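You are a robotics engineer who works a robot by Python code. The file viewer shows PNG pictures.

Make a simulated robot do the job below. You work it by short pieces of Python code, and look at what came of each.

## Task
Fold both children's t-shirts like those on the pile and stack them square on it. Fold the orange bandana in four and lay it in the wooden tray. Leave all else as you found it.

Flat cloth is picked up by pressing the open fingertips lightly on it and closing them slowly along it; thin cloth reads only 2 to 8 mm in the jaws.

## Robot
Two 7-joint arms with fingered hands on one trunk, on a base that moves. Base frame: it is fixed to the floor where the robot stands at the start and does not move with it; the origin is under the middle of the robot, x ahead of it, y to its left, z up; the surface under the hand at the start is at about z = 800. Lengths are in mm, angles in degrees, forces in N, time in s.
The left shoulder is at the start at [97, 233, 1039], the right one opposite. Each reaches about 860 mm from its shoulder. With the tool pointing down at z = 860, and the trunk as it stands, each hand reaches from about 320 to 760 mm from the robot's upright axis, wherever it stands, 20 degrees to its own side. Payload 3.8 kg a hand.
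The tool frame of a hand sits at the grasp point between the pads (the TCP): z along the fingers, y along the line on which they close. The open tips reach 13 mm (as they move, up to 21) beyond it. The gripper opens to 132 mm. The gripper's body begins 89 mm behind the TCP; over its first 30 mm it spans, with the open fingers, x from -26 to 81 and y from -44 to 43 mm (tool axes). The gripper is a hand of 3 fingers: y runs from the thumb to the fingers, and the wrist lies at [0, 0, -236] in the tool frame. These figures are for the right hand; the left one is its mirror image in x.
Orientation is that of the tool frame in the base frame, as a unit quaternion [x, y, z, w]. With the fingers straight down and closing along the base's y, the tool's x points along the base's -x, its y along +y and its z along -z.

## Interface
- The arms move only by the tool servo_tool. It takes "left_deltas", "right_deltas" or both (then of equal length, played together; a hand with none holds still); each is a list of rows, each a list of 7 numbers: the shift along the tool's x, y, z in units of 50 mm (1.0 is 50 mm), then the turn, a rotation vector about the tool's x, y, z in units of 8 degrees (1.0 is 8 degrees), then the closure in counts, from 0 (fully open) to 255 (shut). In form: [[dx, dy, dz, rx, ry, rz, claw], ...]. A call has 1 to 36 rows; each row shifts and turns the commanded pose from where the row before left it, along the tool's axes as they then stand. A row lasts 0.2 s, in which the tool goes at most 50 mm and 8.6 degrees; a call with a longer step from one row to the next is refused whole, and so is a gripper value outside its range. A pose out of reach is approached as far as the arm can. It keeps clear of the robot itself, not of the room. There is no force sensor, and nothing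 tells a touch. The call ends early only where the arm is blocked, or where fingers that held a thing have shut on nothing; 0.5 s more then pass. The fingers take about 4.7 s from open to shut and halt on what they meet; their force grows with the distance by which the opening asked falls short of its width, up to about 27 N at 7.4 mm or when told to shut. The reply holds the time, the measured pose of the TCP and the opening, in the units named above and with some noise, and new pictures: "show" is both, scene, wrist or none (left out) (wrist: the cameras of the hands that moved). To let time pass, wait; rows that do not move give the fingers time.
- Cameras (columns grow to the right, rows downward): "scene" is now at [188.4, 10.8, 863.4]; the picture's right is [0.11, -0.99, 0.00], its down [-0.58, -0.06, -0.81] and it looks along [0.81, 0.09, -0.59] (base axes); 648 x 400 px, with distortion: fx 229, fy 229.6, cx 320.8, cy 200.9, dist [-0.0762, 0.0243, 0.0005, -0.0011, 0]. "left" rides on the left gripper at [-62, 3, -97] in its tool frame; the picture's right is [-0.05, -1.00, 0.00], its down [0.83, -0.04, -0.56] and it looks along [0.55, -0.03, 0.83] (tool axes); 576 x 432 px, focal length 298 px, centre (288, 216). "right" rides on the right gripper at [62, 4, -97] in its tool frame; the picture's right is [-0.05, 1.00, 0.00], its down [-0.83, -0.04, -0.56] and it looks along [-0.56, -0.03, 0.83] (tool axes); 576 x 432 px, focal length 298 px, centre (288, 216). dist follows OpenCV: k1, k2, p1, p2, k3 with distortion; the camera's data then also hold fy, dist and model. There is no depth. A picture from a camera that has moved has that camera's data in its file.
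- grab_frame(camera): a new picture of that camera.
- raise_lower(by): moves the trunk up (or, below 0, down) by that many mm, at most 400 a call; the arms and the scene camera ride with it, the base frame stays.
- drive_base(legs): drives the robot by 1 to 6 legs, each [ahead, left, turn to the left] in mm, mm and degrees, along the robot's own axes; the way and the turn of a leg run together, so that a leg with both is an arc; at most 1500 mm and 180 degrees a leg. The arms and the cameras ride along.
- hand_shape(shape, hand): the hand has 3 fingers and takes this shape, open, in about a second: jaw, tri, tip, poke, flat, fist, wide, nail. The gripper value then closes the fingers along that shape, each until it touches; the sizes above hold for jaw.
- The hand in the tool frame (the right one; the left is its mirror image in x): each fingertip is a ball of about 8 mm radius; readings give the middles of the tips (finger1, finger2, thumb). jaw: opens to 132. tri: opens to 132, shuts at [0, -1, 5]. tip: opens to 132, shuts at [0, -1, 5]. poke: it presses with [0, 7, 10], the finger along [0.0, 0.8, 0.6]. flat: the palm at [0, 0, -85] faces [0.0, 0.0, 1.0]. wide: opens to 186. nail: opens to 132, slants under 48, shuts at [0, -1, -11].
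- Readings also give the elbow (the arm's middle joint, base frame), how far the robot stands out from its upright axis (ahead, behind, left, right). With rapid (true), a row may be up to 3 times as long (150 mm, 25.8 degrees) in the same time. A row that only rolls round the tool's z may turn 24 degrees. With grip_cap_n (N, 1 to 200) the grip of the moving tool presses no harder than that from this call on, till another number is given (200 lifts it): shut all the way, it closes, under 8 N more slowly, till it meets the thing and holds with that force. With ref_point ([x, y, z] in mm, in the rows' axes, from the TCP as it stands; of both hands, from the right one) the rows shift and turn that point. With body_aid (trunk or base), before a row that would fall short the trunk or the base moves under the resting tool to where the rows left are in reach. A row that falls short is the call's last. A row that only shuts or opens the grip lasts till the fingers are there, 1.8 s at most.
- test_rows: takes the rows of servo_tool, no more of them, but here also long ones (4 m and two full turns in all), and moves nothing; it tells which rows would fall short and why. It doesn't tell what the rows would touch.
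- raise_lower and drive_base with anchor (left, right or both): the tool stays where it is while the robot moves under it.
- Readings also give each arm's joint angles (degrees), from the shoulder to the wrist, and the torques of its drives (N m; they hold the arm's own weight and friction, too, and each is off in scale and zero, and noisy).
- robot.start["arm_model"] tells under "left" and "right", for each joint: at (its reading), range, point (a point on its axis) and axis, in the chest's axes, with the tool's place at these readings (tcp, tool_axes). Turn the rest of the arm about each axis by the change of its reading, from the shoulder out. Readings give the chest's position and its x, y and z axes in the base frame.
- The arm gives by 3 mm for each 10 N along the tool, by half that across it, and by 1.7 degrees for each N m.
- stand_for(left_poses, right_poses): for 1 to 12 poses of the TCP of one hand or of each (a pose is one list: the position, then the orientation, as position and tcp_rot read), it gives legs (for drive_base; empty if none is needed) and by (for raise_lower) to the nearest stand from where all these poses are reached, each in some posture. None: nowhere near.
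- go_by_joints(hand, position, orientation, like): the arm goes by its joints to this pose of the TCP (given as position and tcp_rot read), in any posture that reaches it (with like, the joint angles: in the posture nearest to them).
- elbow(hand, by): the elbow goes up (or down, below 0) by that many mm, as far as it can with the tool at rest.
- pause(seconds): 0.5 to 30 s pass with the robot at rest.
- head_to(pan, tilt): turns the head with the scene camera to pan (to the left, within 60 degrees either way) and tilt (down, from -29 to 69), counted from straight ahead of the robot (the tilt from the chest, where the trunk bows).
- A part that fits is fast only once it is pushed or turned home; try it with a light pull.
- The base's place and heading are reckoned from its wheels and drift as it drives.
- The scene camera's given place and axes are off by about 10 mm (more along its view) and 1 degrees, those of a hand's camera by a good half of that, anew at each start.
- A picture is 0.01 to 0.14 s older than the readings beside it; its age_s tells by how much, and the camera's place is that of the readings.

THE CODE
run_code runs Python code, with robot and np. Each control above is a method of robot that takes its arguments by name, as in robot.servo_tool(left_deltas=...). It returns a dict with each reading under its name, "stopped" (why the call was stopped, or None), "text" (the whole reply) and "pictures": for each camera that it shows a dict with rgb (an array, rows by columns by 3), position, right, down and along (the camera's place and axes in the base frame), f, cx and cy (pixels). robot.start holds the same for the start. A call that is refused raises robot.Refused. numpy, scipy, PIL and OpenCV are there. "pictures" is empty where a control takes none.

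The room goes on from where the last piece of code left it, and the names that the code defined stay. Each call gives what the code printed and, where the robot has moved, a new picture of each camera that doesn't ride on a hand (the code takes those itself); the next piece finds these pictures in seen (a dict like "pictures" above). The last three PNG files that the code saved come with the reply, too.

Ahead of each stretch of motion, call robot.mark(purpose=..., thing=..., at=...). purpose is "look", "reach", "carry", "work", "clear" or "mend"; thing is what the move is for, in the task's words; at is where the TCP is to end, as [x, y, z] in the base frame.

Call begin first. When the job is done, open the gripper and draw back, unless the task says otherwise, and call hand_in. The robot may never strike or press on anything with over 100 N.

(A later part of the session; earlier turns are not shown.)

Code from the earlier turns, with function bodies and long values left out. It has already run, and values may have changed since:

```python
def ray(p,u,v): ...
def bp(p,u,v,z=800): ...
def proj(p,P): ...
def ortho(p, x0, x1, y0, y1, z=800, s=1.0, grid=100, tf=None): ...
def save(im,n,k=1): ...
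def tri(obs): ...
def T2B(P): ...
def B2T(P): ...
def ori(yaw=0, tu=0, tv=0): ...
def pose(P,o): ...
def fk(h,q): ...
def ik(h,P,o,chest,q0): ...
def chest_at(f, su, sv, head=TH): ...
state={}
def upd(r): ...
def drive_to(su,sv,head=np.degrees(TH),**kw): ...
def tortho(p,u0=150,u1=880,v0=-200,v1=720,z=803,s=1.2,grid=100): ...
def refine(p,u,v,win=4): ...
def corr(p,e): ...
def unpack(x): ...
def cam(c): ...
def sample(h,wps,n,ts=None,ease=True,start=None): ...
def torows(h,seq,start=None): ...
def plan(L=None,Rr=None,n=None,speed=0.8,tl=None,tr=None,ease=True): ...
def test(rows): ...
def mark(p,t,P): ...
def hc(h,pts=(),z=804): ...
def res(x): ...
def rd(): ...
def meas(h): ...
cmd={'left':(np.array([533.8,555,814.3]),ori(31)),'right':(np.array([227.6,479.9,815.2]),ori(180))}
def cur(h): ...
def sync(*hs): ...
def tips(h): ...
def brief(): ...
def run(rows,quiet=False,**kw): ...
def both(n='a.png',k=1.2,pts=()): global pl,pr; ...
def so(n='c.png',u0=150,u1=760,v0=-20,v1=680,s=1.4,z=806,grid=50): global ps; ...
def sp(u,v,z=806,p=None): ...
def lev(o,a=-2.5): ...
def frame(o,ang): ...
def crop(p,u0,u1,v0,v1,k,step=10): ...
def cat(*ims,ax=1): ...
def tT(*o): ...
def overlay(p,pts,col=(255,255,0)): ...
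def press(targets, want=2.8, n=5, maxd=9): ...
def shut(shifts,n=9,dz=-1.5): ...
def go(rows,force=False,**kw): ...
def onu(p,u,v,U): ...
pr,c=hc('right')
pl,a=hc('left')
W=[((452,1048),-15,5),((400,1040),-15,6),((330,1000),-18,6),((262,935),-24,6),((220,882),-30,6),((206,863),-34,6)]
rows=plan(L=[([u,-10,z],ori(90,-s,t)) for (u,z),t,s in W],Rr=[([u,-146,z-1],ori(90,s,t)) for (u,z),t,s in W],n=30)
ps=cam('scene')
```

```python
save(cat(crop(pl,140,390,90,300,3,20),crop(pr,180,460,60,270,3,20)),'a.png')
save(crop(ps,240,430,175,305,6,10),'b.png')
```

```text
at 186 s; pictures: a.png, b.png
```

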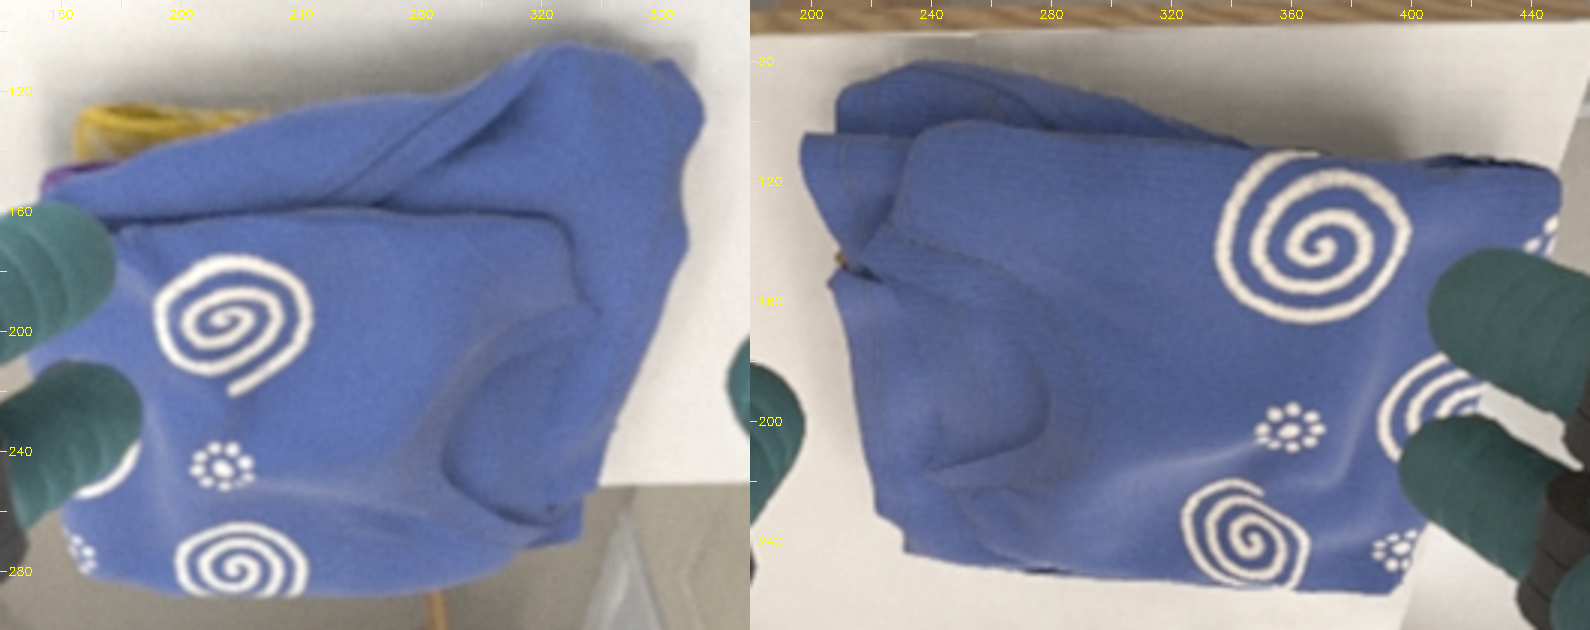

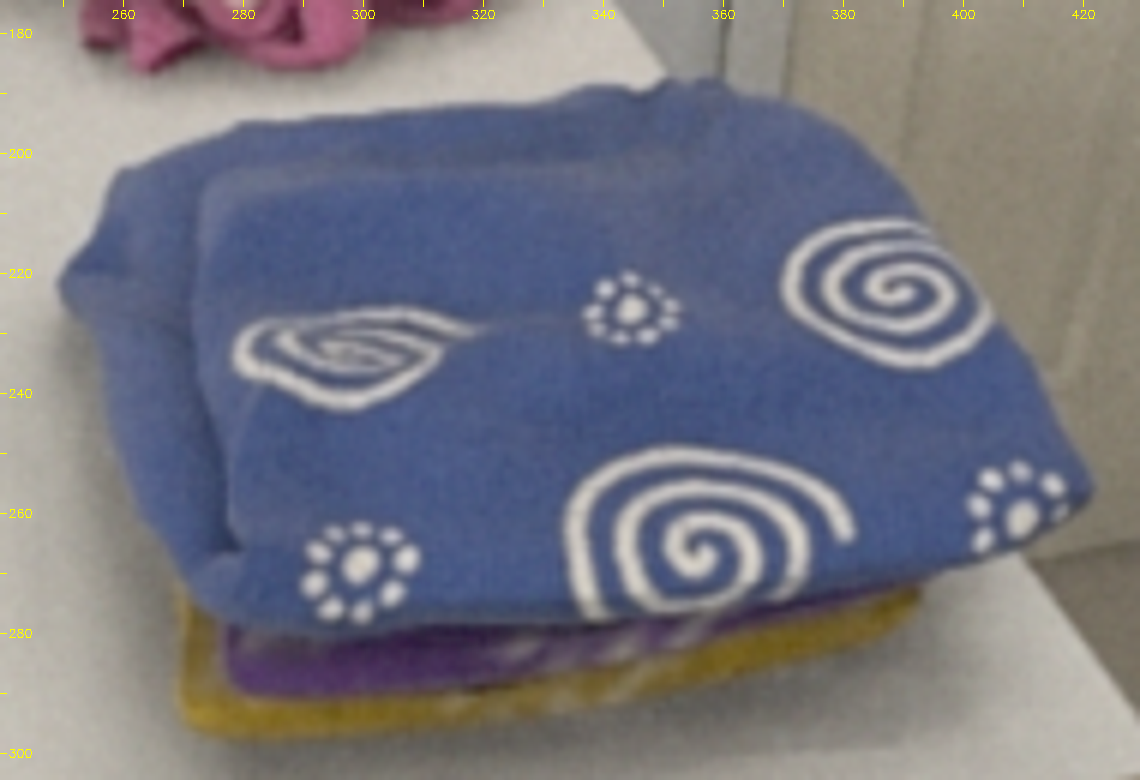

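```python
for a,b in[((325,105),(249,222)),((364,110),(258,203)),((374,128),(258,203)),((369,172),(280,195)),((322,162),(273,206)),((215,196),(298,234)),((214,245),(345,226))]:
    print('L',a,b,tT((pl,*a),(ps,*b)))
for a,b in[((198,104),(358,188)),((207,154),(338,189)),((371,141),(389,223)),((360,202),(345,226)),((250,101),(373,194))]:
    print('R',a,b,tT((pr,*a),(ps,*b)))
print(tT((pl,333,268),(pr,198,104)),tT((pl,339,252),(pr,207,154)),tT((pl,369,172),(pr,222,231)))
for z in (830,845,860):print(z,[sp(*a,z,pr) for a in[(198,104),(208,95),(237,81)]],sp(364,110,z,pl))
```

```text
L (325, 105) (249, 222) (array([366.1,  57.7, 833.4]), [array([0.2, 0.5]), array([-0.2,  0.2])])
L (364, 110) (258, 203) (array([406.8,  48.2, 840.8]), [array([2.5, 9.6]), array([-3.8,  3.2])])
L (374, 128) (258, 203) (array([415.7,  40.8, 842.2]), [array([-0.1, -0.4]), array([ 0.1, -0.1])])
L (369, 172) (280, 195) (array([418.5,  -2.9, 853.9]), [array([-0.2, -0.6]), array([ 0.2, -0.3])])
L (322, 162) (273, 206) (array([364.7,  13.1, 861.8]), [array([0.1, 0.3]), array([-0.1,  0.2])])
L (215, 196) (298, 234) (array([260.3, -16.5, 876.8]), [array([0.1, 0.1]), array([-0.,  0.])])
L (214, 245) (345, 226) (array([253.7, -79.5, 885. ]), [array([0.1, 0.3]), array([-0.1,  0.2])])
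R (198, 104) (358, 188) (array([ 420.4, -169.9,  847.4]), [array([-2.8,  4.5]), array([1.7, 1.5])])
R (207, 154) (338, 189) (array([ 420.4, -122.4,  852.2]), [array([-0.8,  1.2]), array([0.5, 0.5])])
R (371, 141) (389, 223) (array([ 261. , -151.2,  874.2]), [array([-0.3,  0.2]), array([0.2, 0.1])])
R (360, 202) (345, 226) (array([263.3, -84. , 877.1]), [array([-0.5,  0.6]), array([0.4, 0.4])])
R (250, 101) (373, 194) (array([ 367. , -178.4,  861. ]), [array([-2.8,  4.1]), array([1.8, 1.3])])
(array([ 412.5, -175.9,  850.6]), [array([1.6, 0.5]), array([ 2.6, -0.5])]) (array([ 412. , -129.4,  859.5]), [array([2.5, 0.8]), array([ 3.5, -0.7])]) (array([425. ,  -7.5, 850.1]), [array([3.6, 0.9]), array([ 2.9, -0.8])])
830 [array([ 424.2, -166.6,  830. ]), array([ 411.9, -175.2,  830. ]), array([ 381.3, -187.6,  830. ])] [406.2  52.9 830. ]
845 [array([ 417.6, -173.1,  845. ]), array([ 406. , -181.2,  845. ]), array([ 377. , -192.9,  845. ])] [400.4  59.4 845. ]
860 [array([ 411. , -179.5,  860. ]), array([ 400. , -187.2,  860. ]), array([ 372.7, -198.2,  860. ])] [394.6  65.9 860. ]
at 186 s; pictures: none, as the robot has not moved
```

```python
mark('mend','blue t-shirt, open hem flap',[388,44,838])
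o=ori(0,-48,-8)
r=go(plan(L=[([360,130,930],ori(45,-28,-6),170),([386,85,848],o,203)],speed=1.0))
pl,a=hc('left');ps=cam('scene');save(cat(a,crop(overlay(ps,tips('left')),180,320,160,280,4)),'a.png');print(tips('left'))
```

```text
left [386.5  84.3 847.4] off [ 0.5 -0.7 -0.6] 0.4 gap 28.5 q [ 60.  40. -55.  66. -71.  53. -73.]
right [ 311.  -209.8 1020.3] off [1.  0.2 0.3] 0.3 gap 79.5 q [ 72.  64. -47.  96. -89.  93.  47.]
base [-183.   30.] -21.1 stopped None t 189.7
[[400.   96.3 829.5]
 [376.7  94.2 827.1]
 [386.6  66.3 861.9]]
at 190 s; pictures: scene, a.png
```

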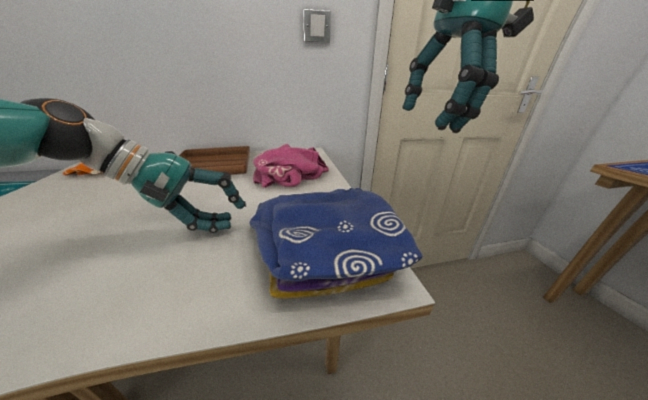

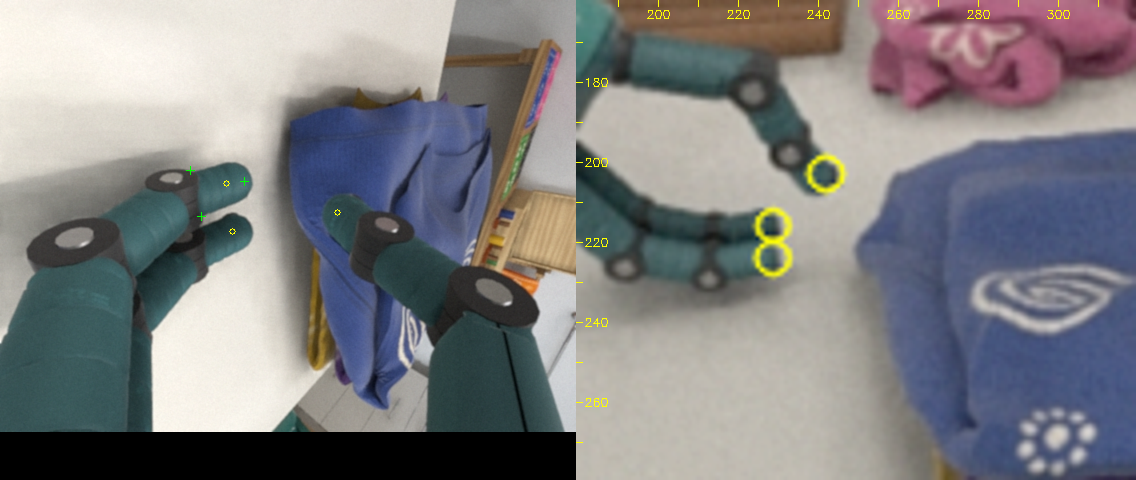

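```python
for z in(810,818,826,834): print(z,sp(290,122,z,pl),sp(291,170,z,pl),sp(300,215,z,pl),'yellow',sp(310,300,z,pl))
```

```text
810 [414.3  36.5 810. ] [387.1  35.5 810. ] [354.5  26.3 810. ] yellow [272.8  11.5 810. ]
818 [416.1  45.7 818. ] [390.9  44.8 818. ] [360.7  36.3 818. ] yellow [285.   22.5 818. ]
826 [418.   54.9 826. ] [394.7  54.1 826. ] [366.9  46.2 826. ] yellow [297.1  33.5 826. ]
834 [419.8  64.1 834. ] [398.6  63.4 834. ] [373.1  56.2 834. ] yellow [309.2  44.6 834. ]
at 190 s; pictures: none, as the robot has not moved
```

```python
off=np.array([0,-10.7,19.6])  # TCP from the middle of the two finger tips
F=lambda u,v,z: np.array([u,v,z])+off
r=go(plan(L=[(F(394,68,814.5),),(F(394,49,815),),(F(394,43,826),)],n=8),quiet=True);print(meas('left')[0]-cmd['left'][0],tips('left'))
pl,a=hc('left')
r=run(plan(L=[([394,42,834],None,255)],n=7,ease=False),quiet=True);print(state['left_finger_gap'])
pl,b=hc('left')
r=run(plan(L=[([398,62,852],),([400,78,858],)],n=6))
pl,c=hc('left');ps=cam('scene');save(cat(cat(a,b),cat(c,crop(ps,220,430,165,305,3)),ax=0),'a.png')
```

```text
[ 0.5 -0.5 -0.3] [[408.   43.7 827.4]
 [384.   41.7 823.1]
 [393.9  13.1 858.5]]
4.8
left [401.6  78.1 857.2] off [ 1.6  0.1 -0.8] 0.2 gap 1.2 q [ 63.  37. -54.  61. -70.  55. -75.]
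right [ 310.9 -209.8 1020.2] off [0.9 0.2 0.2] 0.3 gap 79.5 q [ 72.  64. -47.  96. -89.  93.  47.]
base [-183.   30.] -21.1 stopped None t 195.3
at 195 s; pictures: scene, a.png
```

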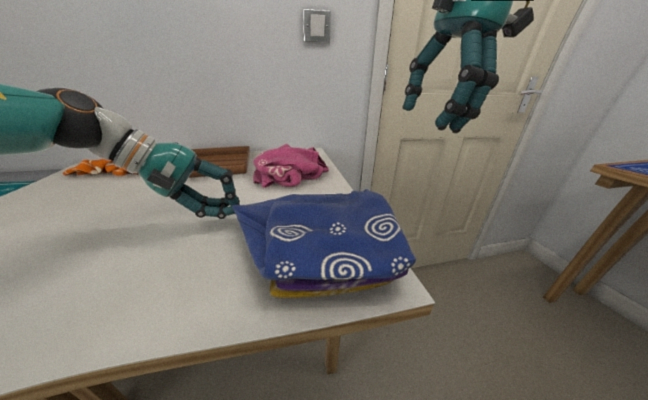

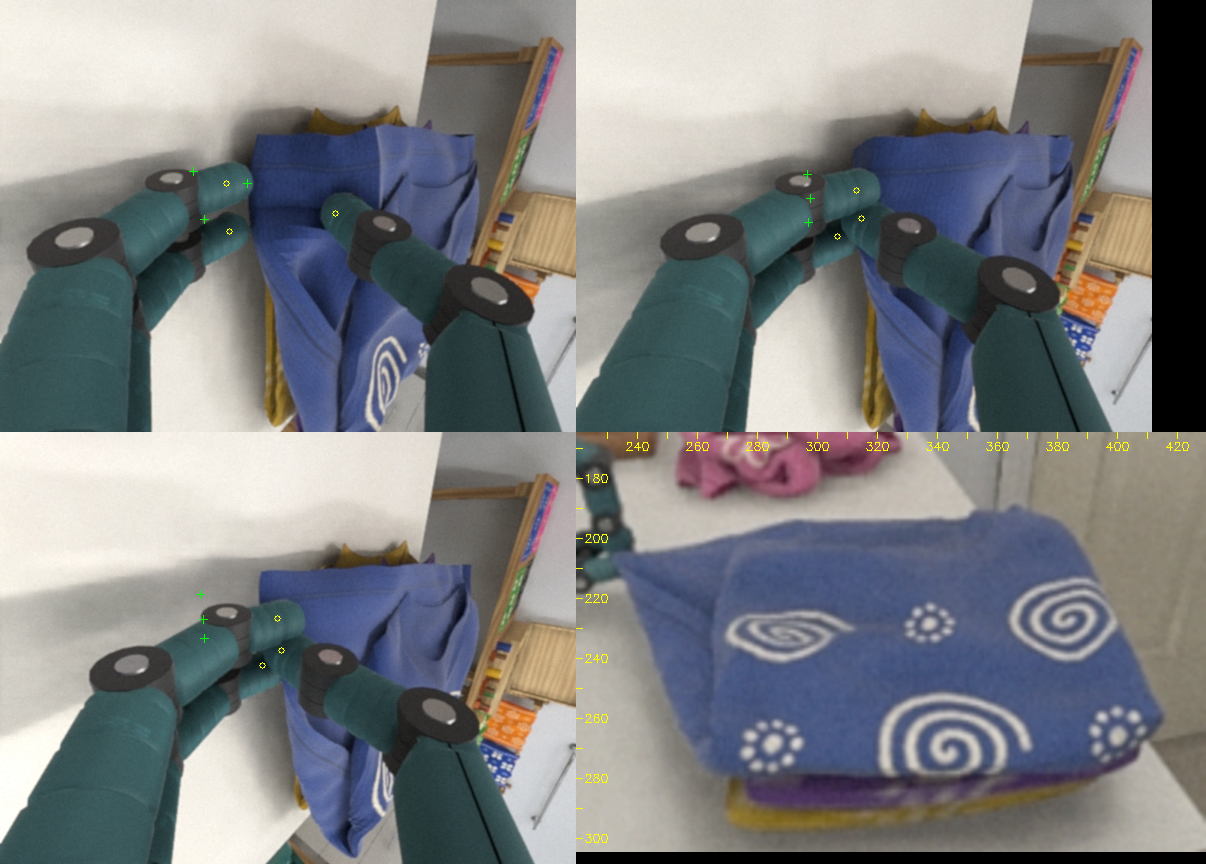

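```python
mark('mend','blue t-shirt, open hem flap',[408,-25,874])
rows=plan(L=[([404,58,882],ori(0,-28,-10)),([408,22,893],ori(0,-2,-15)),([410,-8,885],ori(0,16,-20)),([410,-28,874],ori(0,26,-23))],n=16)
r=go(rows)
pl,c=hc('left');ps=cam('scene');save(cat(c,crop(ps,220,430,165,305,3)),'a.png',1.2)
```

```text
NOT RUN: left hand would fall short: row 16 (row 16: the arm is stretched; short by 8.0 mm and 3.0 degrees; the last pose is in reach with the trunk moved by -100.0 mm; with body_aid the robot looks for a place from which the rows are in reach)
left 
Traceback (most recent call last):
  File "code69", line 4, in <module>
    r=go(rows)
  File "code41", line 7, in go
    print('NOT RUN:',t['text'].split('fingertips at')[0][:600]);raise SystemExit
                                                                ^^^^^^^^^^^^^^^^
SystemExit
at 196 s; pictures: scene
```

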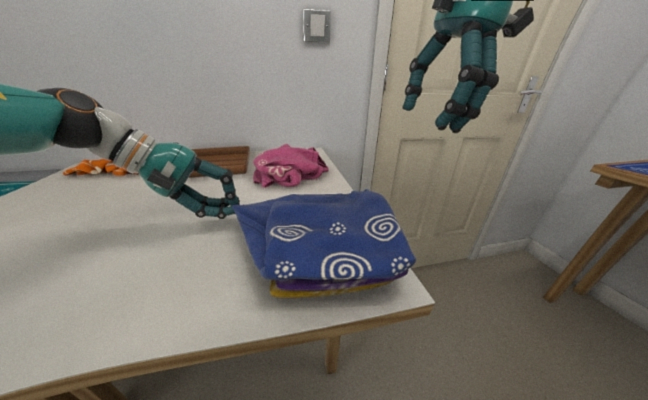

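```python
rows=plan(L=[([404,58,882],ori(0,-28,-10)),([408,22,893],ori(0,-2,-16)),([410,-8,885],ori(0,15,-22)),([410,-28,874],ori(0,22,-27))],n=16)
r=go(rows)
pl,c=hc('left');ps=cam('scene');save(cat(c,crop(ps,220,430,165,305,3)),'a.png',1.2)
```

```text
left [410.8 -28.1 872.5] off [ 0.8 -0.1 -1.5] 0.2 gap 0.6 q [  96.   -6.  -94.   31. -113.   79.  -26.]
right [ 310.9 -209.9 1020.3] off [0.9 0.1 0.3] 0.3 gap 79.5 q [ 72.  64. -47.  96. -89.  93.  47.]
base [-183.   30.] -21.1 stopped None t 200.2
at 200 s; pictures: scene, a.png
```

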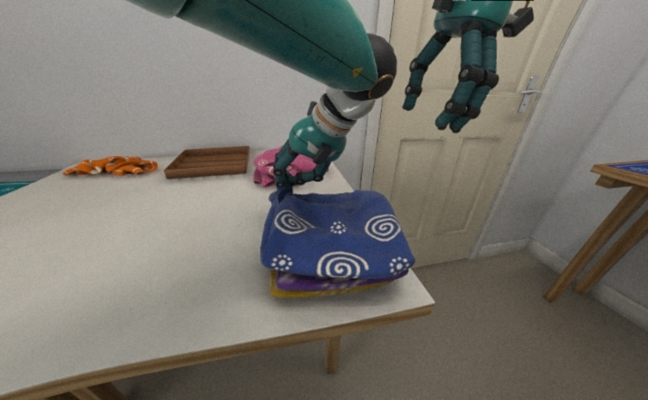

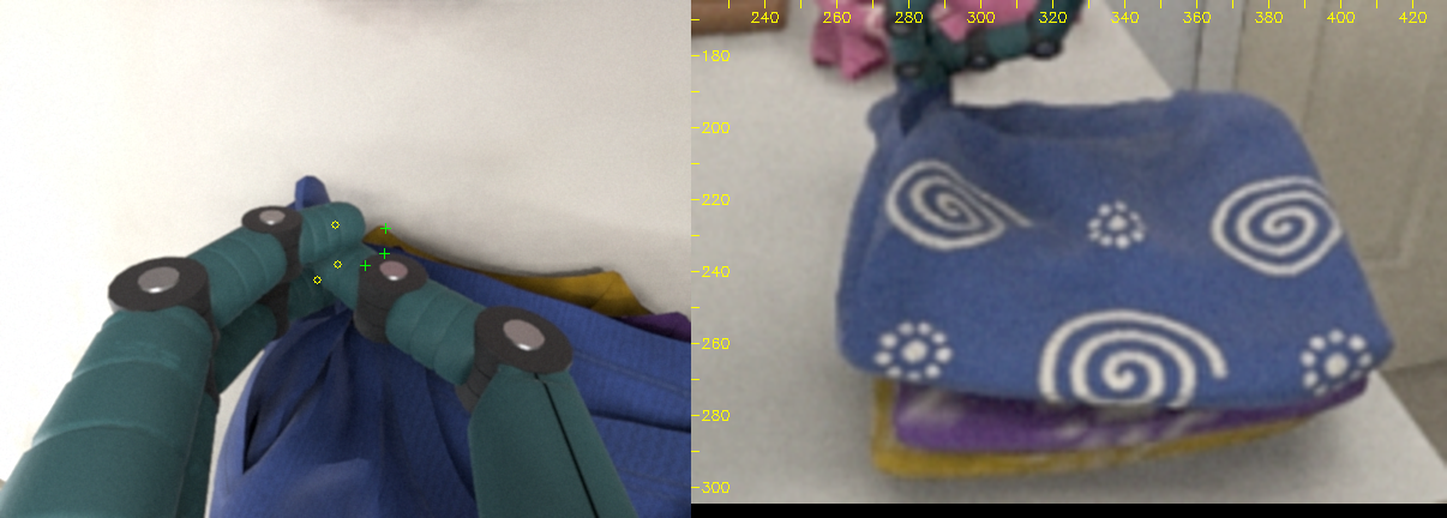

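```python
r=go(plan(L=[([398,-20,868],ori(0,22,-27))],n=3),quiet=True)
mark('clear','blue t-shirt on the pile',[320,90,1010])
r=go(plan(L=[([399,-22,872],None,205),([402,-26,900],ori(0,15,-25),195),([370,30,970],ori(45,0,-15),150),([320,90,1020],ori(90,-10,-5),100)],n=22,tl=[.25,.4,.7,1],ease=False))
both('a.png');ps=cam('scene');save(cat(crop(ps,220,440,160,320,3,20),tortho(pl,160,500,-220,100,z=865,s=1.4,grid=40),tortho(pr,160,500,-220,100,z=865,s=1.4,grid=40)),'b.png')
```

```text
left [ 321.    89.6 1019. ] off [ 1.  -0.4 -1. ] 0.2 gap 79.5 q [ 91.  46. -66.  90. -87.  84.  64.]
right [ 311.  -209.6 1019.4] off [ 1.   0.4 -0.6] 0.3 gap 79.5 q [ 73.  64. -47.  97. -89.  93.  47.]
base [-183.   30.] -21.1 stopped None t 207.2
at 207 s; pictures: scene, a.png, b.png
```

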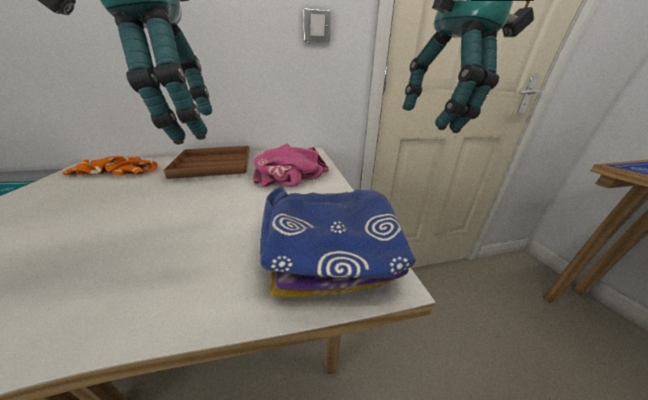

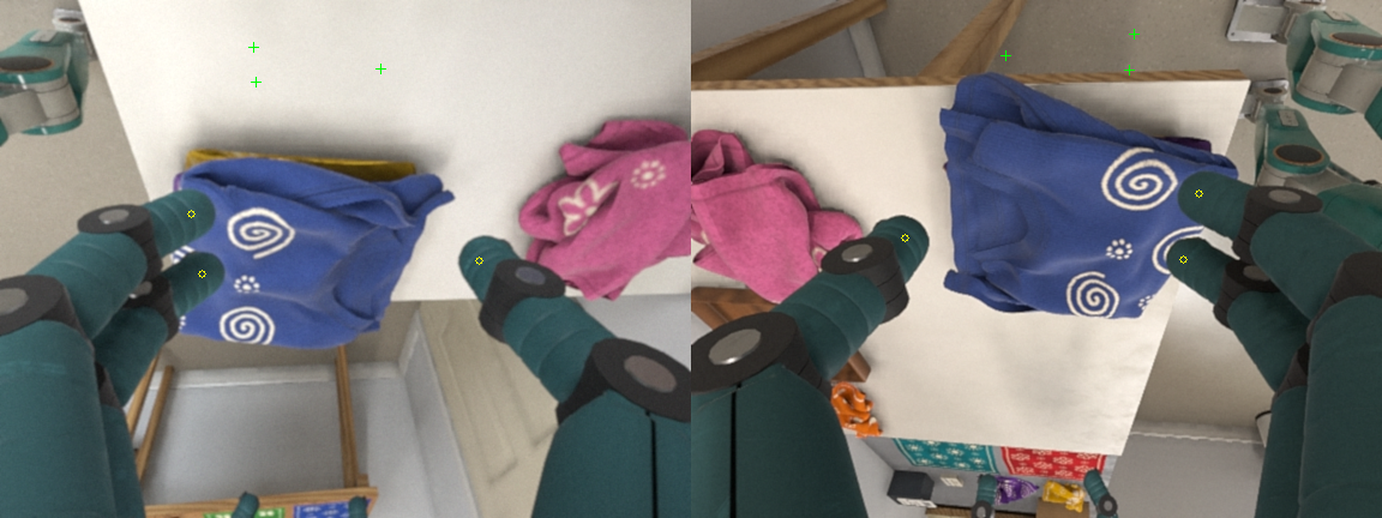

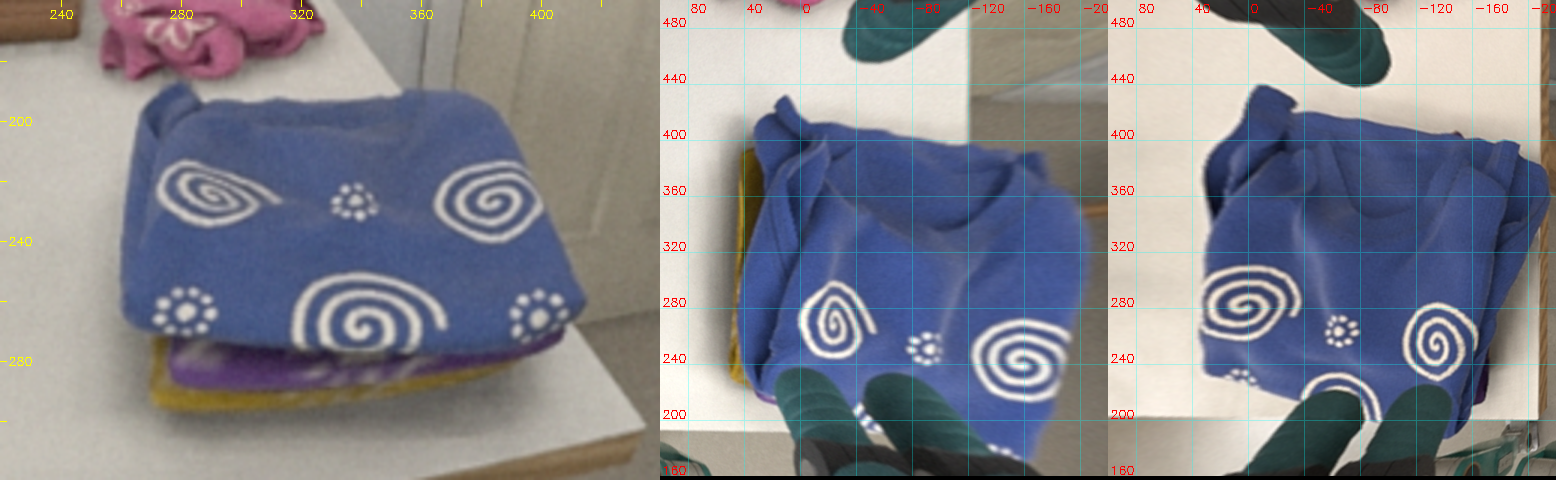

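```python
mark('mend','blue t-shirt, right wedge',[368,-168,850])
o=ori(90,30,-5)
r=go(plan(Rr=[([350,-250,920],ori(90,22,-5),190),([362,-238,848],o,215)],speed=0.9),quiet=True)
pr,a=hc('right');print(tips('right'))
r=go(plan(Rr=[([366,-172,851],o,215)],n=9))
pr,b=hc('right');ps=cam('scene');pl=cam('left');save(cat(cat(a,b),cat(crop(ps,220,440,160,320,3,20),tortho(pl,160,500,-220,100,z=865,s=1.4,grid=40)),ax=0),'a.png')
```

```text
[[ 345.7 -245.1  836.5]
 [ 343.7 -225.   848.8]
 [ 379.1 -236.9  847. ]]
left [ 321.    89.6 1018.9] off [ 1.  -0.4 -1.1] 0.3 gap 79.5 q [ 91.  46. -66.  90. -87.  84.  63.]
right [ 366.7 -171.9  851.2] off [0.7 0.1 0.2] 0.4 gap 21.0 q [ 57.  50. -47.  73. -86.  70.  23.]
base [-183.   30.] -21.1 stopped None t 211.8
at 212 s; pictures: scene, a.png
```

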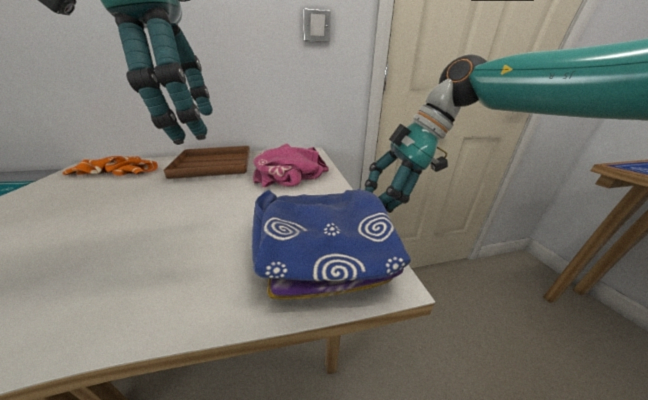

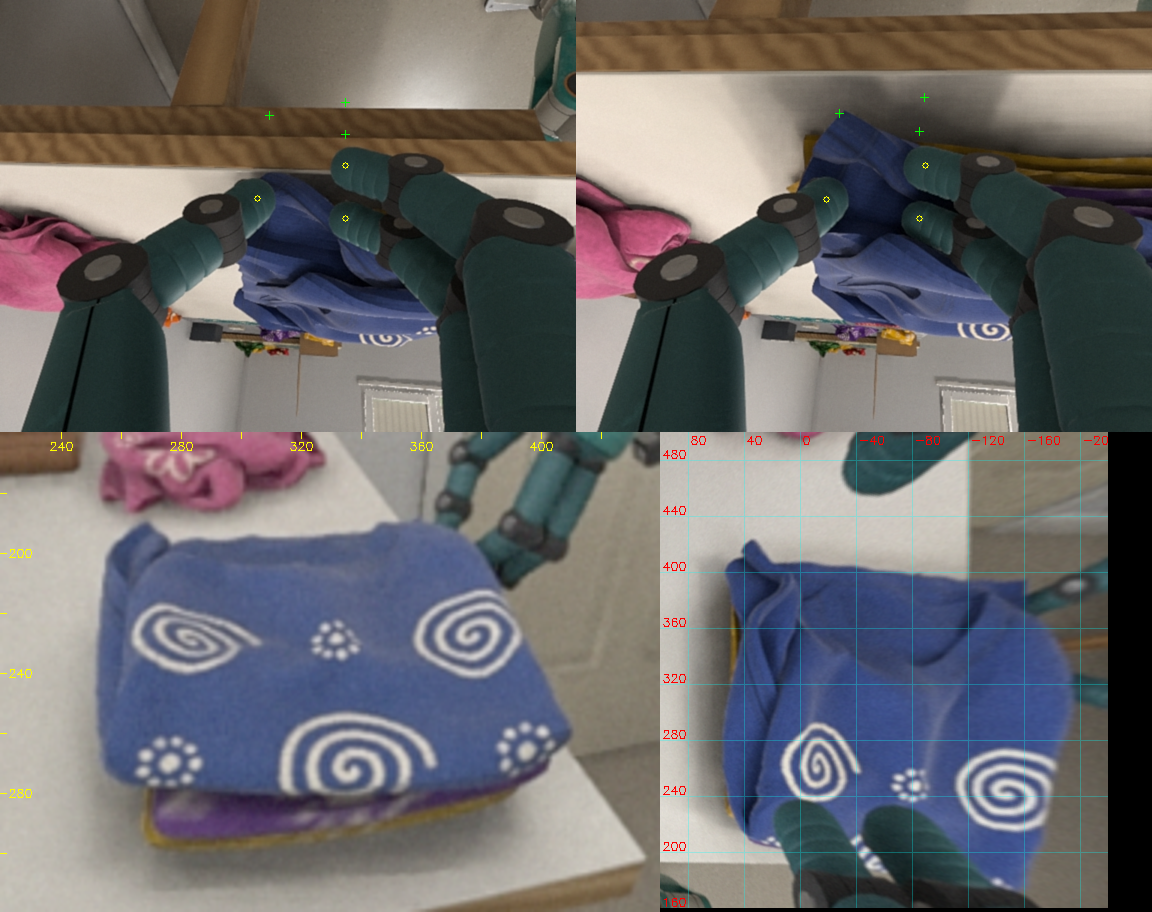

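```python
mark('clear','blue t-shirt on the pile',[320,-200,1020])
r=go(plan(Rr=[([362,-215,875],ori(90,26,-5),200),([320,-200,1030],ori(90,8,-5),100)],speed=1.0))
both('a.png');ps=cam('scene');save(cat(crop(ps,220,440,160,320,3,20),tortho(pl,160,500,-220,100,z=860,s=1.4,grid=40),tortho(pr,160,500,-220,100,z=860,s=1.4,grid=40)),'b.png')
```

```text
left [ 321.    89.6 1019. ] off [ 1.  -0.4 -1. ] 0.3 gap 79.5 q [ 91.  46. -66.  90. -87.  84.  63.]
right [ 320.8 -199.2 1030.4] off [0.8 0.8 0.4] 0.2 gap 79.8 q [ 77.  62. -49.  94. -89.  95.  48.]
base [-183.   30.] -21.1 stopped None t 214.1
at 214 s; pictures: scene, a.png, b.png
```

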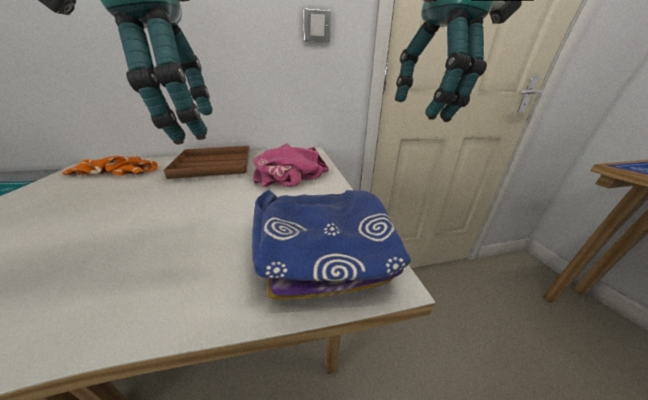

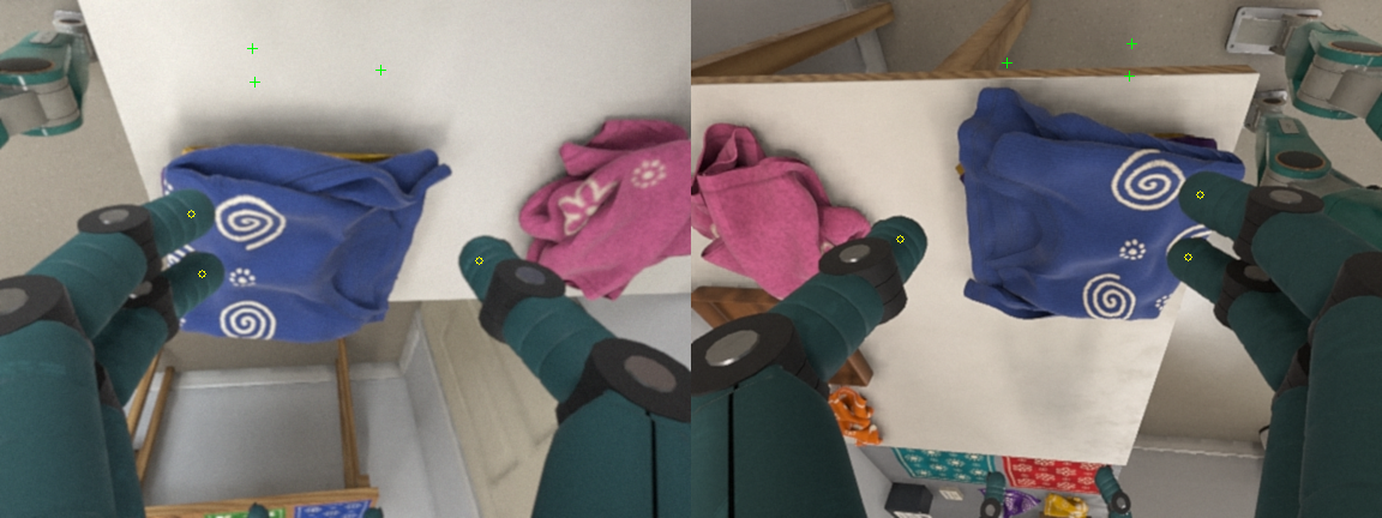

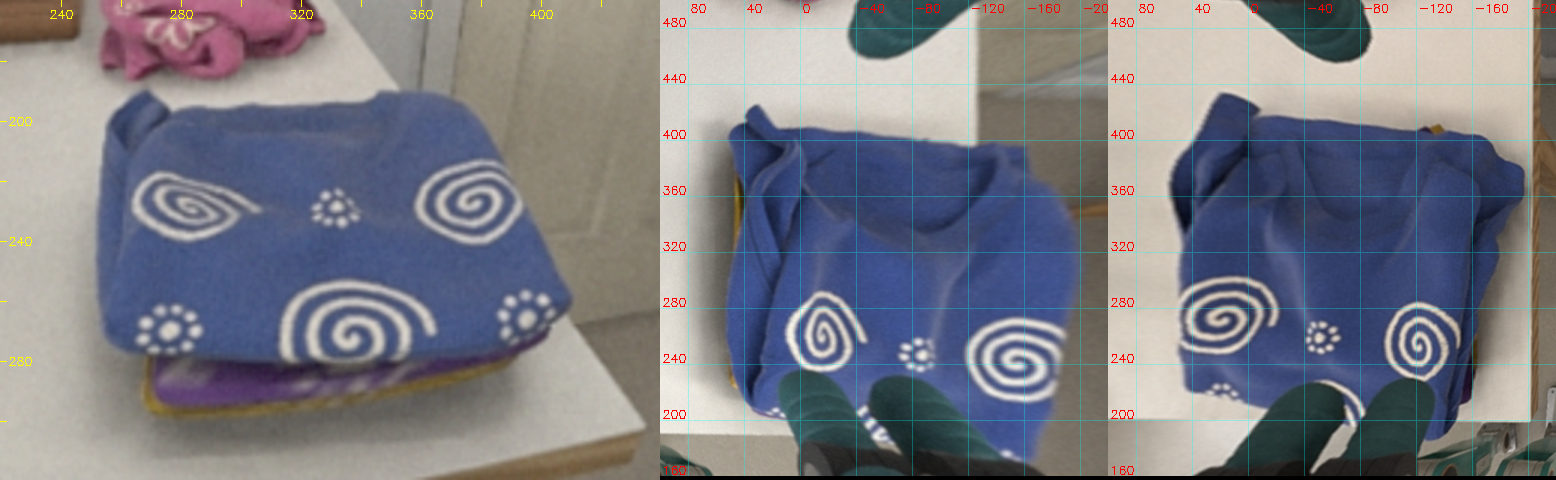

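```python
save(cat(crop(pl,270,400,100,260,5,10),crop(pr,200,360,60,220,5,10)),'a.png')
print(tT((pl,376,141),(ps,269,190)),tT((pl,376,141),(pr,229,243)))
```

```text
(array([431.6,  23.3, 853.8]), [array([1.9, 7. ]), array([-2.6,  2.6])]) (array([433.6,  26.5, 846.7]), [array([2.5, 0.5]), array([ 1.8, -0.5])])
at 214 s; pictures: a.png
```

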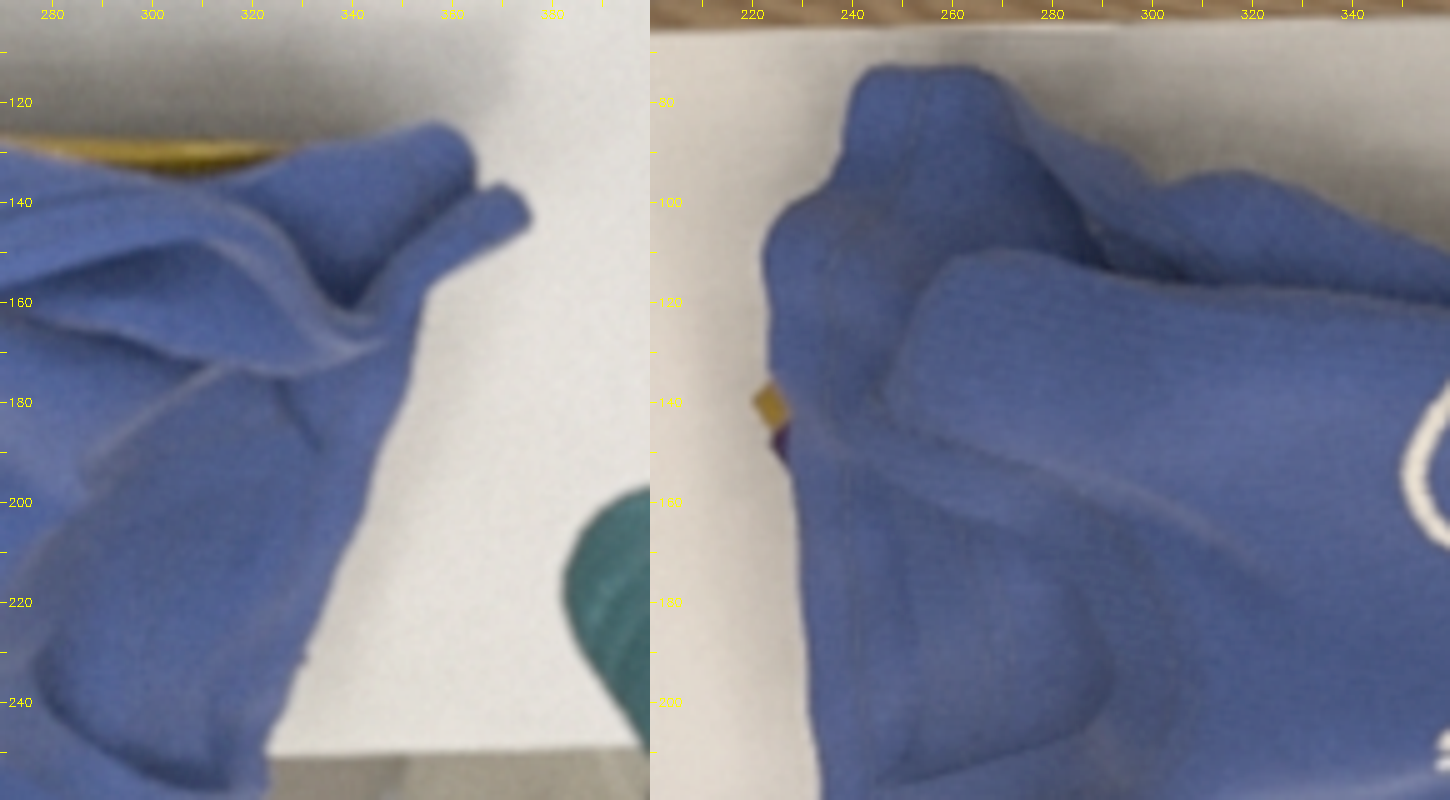

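```python
mark('mend','blue t-shirt, hem corners',[428,28,895])
r=go(plan(L=[([420,40,900],ori(30,-12,-14),208)],Rr=[([360,-250,930],ori(135,30,-4),170),([374,-235,858],ori(180,58,0),200)],speed=1.1))
both('a.png');ps=cam('scene');print(tips('left'),tips('right'))
```

```text
left [420.8  40.1 899.1] off [ 0.8  0.1 -0.9] 0.5 gap 23.1 q [  86.   29.  -74.   65. -100.   66.   -6.]
right [ 374.9 -235.3  857.3] off [ 0.9 -0.3 -0.7] 0.3 gap 28.8 q [  60.   40.  -32.   25.  -66.   92. -106.]
base [-183.   30.] -21.1 stopped None t 218.4
[[423.3  61.9 889.1]
 [402.8  50.  885.9]
 [431.7  20.4 901.3]] [[ 387.5 -243.2  836.1]
 [ 363.2 -242.6  835.2]
 [ 375.4 -218.9  874.1]]
at 218 s; pictures: scene, a.png
```

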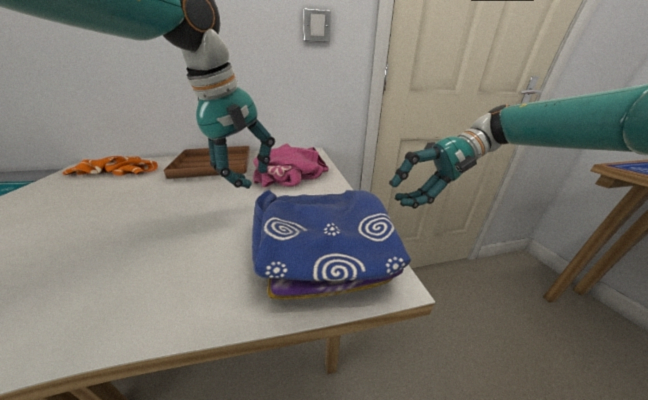

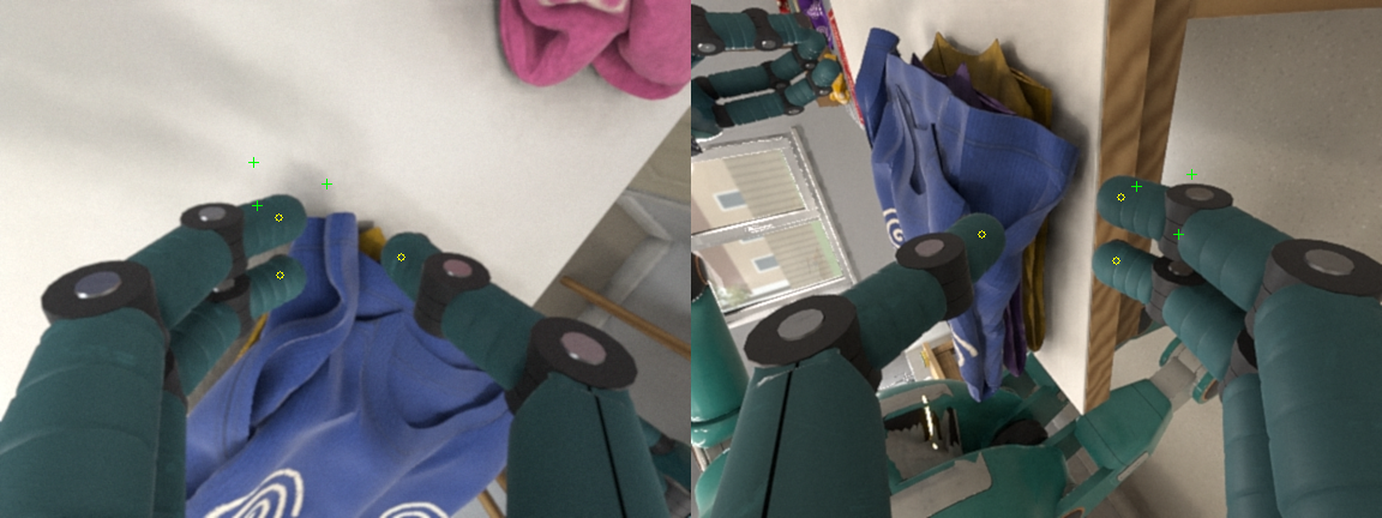

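```python
for z in(820,830,840): print('R',z,sp(324,122,z,pr),sp(305,172,z,pr))
for z in(845,852,860,868): print('L',z,sp(284,178,z,pl),sp(289,250,z,pl),sp(255,183,z,pl))
print(tT((pl,284,178),(pr,160,25),(ps,269,190)))
```

```text
R 820 [ 390.6 -200.1  820. ] [ 356.9 -182.6  820. ]
R 830 [ 395.4 -213.2  830. ] [ 365.4 -197.6  830. ]
R 840 [ 400.2 -226.4  840. ] [ 374.  -212.7  840. ]
L 845 [426.6  22.5 845. ] [385.4  -7.2 845. ] [416.6  36.4 845. ]
L 852 [427.8  25.8 852. ] [388.4  -2.6 852. ] [418.2  39.1 852. ]
L 860 [429.1  29.5 860. ] [391.8   2.7 860. ] [420.   42.2 860. ]
L 868 [430.4  33.3 868. ] [395.3   8.  868. ] [421.9  45.2 868. ]
(array([432.5,  20.4, 849.4]), [array([10.6, -4.7]), array([-7. ,  2.5]), array([-0.9,  4.2])])
at 218 s; pictures: none, as the robot has not moved
```

```python
print('table edge',sp(340,200,802,pr),sp(343,100,802,pr))
oR=ori(180,56,0);oL=ori(35,0,-17)
FR=lambda u,v,z: np.array([u,v,z])+[0,5.8,17.3]
mark('mend','blue t-shirt, hem corners',[418,18,856])
r=go(plan(L=[([414,19,880],oL,220),([419,18,856],oL,220)],Rr=[(FR(380,-212,812),oR,217),(FR(380,-193,812.5),),(FR(380,-182,816),)],n=11),quiet=True)
print(meas('right')[0]-cmd['right'][0],tips('right'))
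both('a.png')
r=run(plan(L=[([419,18,855],None,255)],Rr=[([380,-181,824],None,255)],n=6,ease=False),quiet=True)
r=run(plan(L=[([418,22,880],)],Rr=[([382,-184,850],)],n=4));both('b.png')
```

```text
table edge [ 337.2 -194.8  802. ] [ 397.  -192.4  802. ]
[ 0.6 -0.6  0. ] [[ 392.5 -182.9  815.5]
 [ 368.8 -183.2  815.6]
 [ 380.4 -163.4  845.8]]
left [419.7  21.3 878.8] off [ 1.7 -0.7 -1.2] 0.1 gap 0.0 q [  89.   20.  -80.   58. -106.   71.    5.]
right [ 382.2 -183.8  849.4] off [ 0.2  0.2 -0.6] 0.4 gap 0.0 q [ 58.  38. -33.  36. -67.  85. -99.]
base [-183.   30.] -21.1 stopped None t 224.2
at 224 s; pictures: scene, a.png, b.png
```

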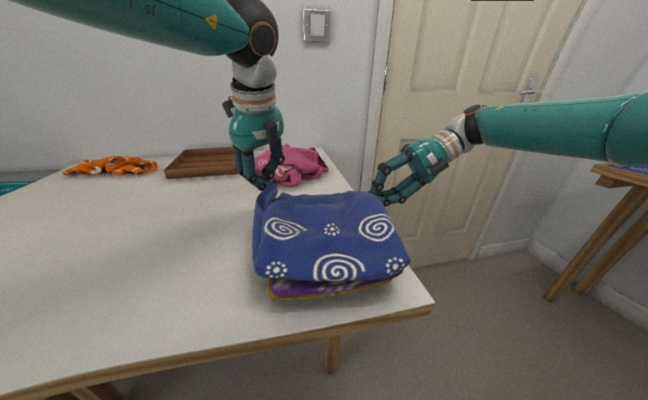

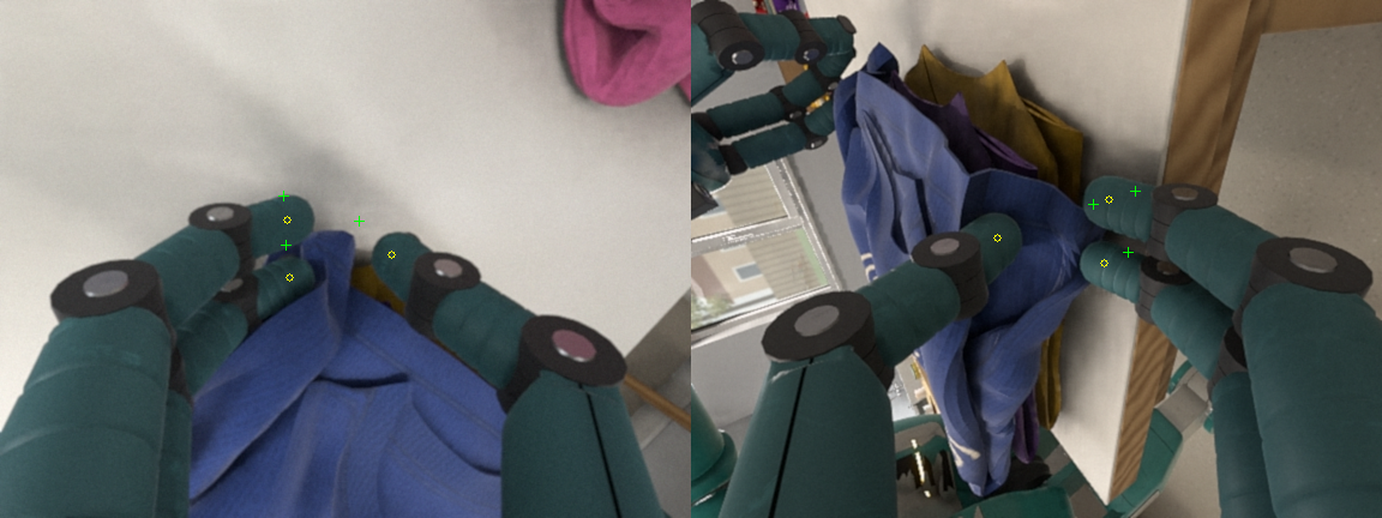

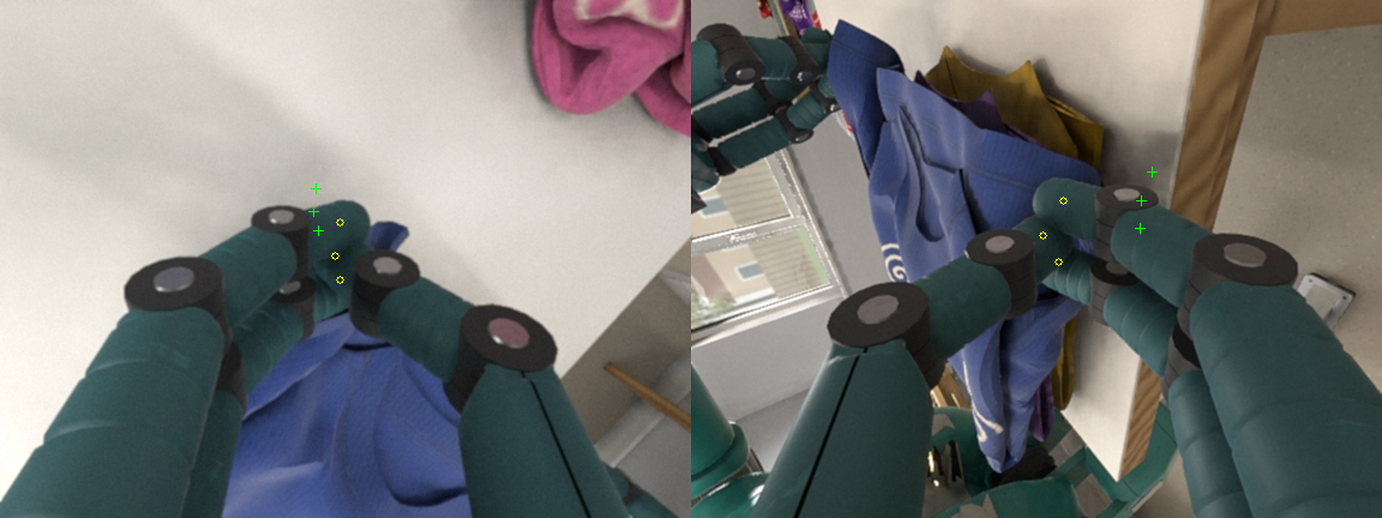

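```python
pl1,pr1=pl,pr
r=run(plan(L=[([416,22,884],None,205)],Rr=[([378,-192,856],None,200)],n=6,ease=False),quiet=True)
pl,pr,ps=cam('left'),cam('right'),cam('scene')
save(cat(crop(pl,200,400,130,310,3,20),crop(pr,90,400,0,300,2,20),crop(ps,235,300,160,225,6,10)),'a.png')
```

```text
at 228 s; pictures: scene, a.png
```

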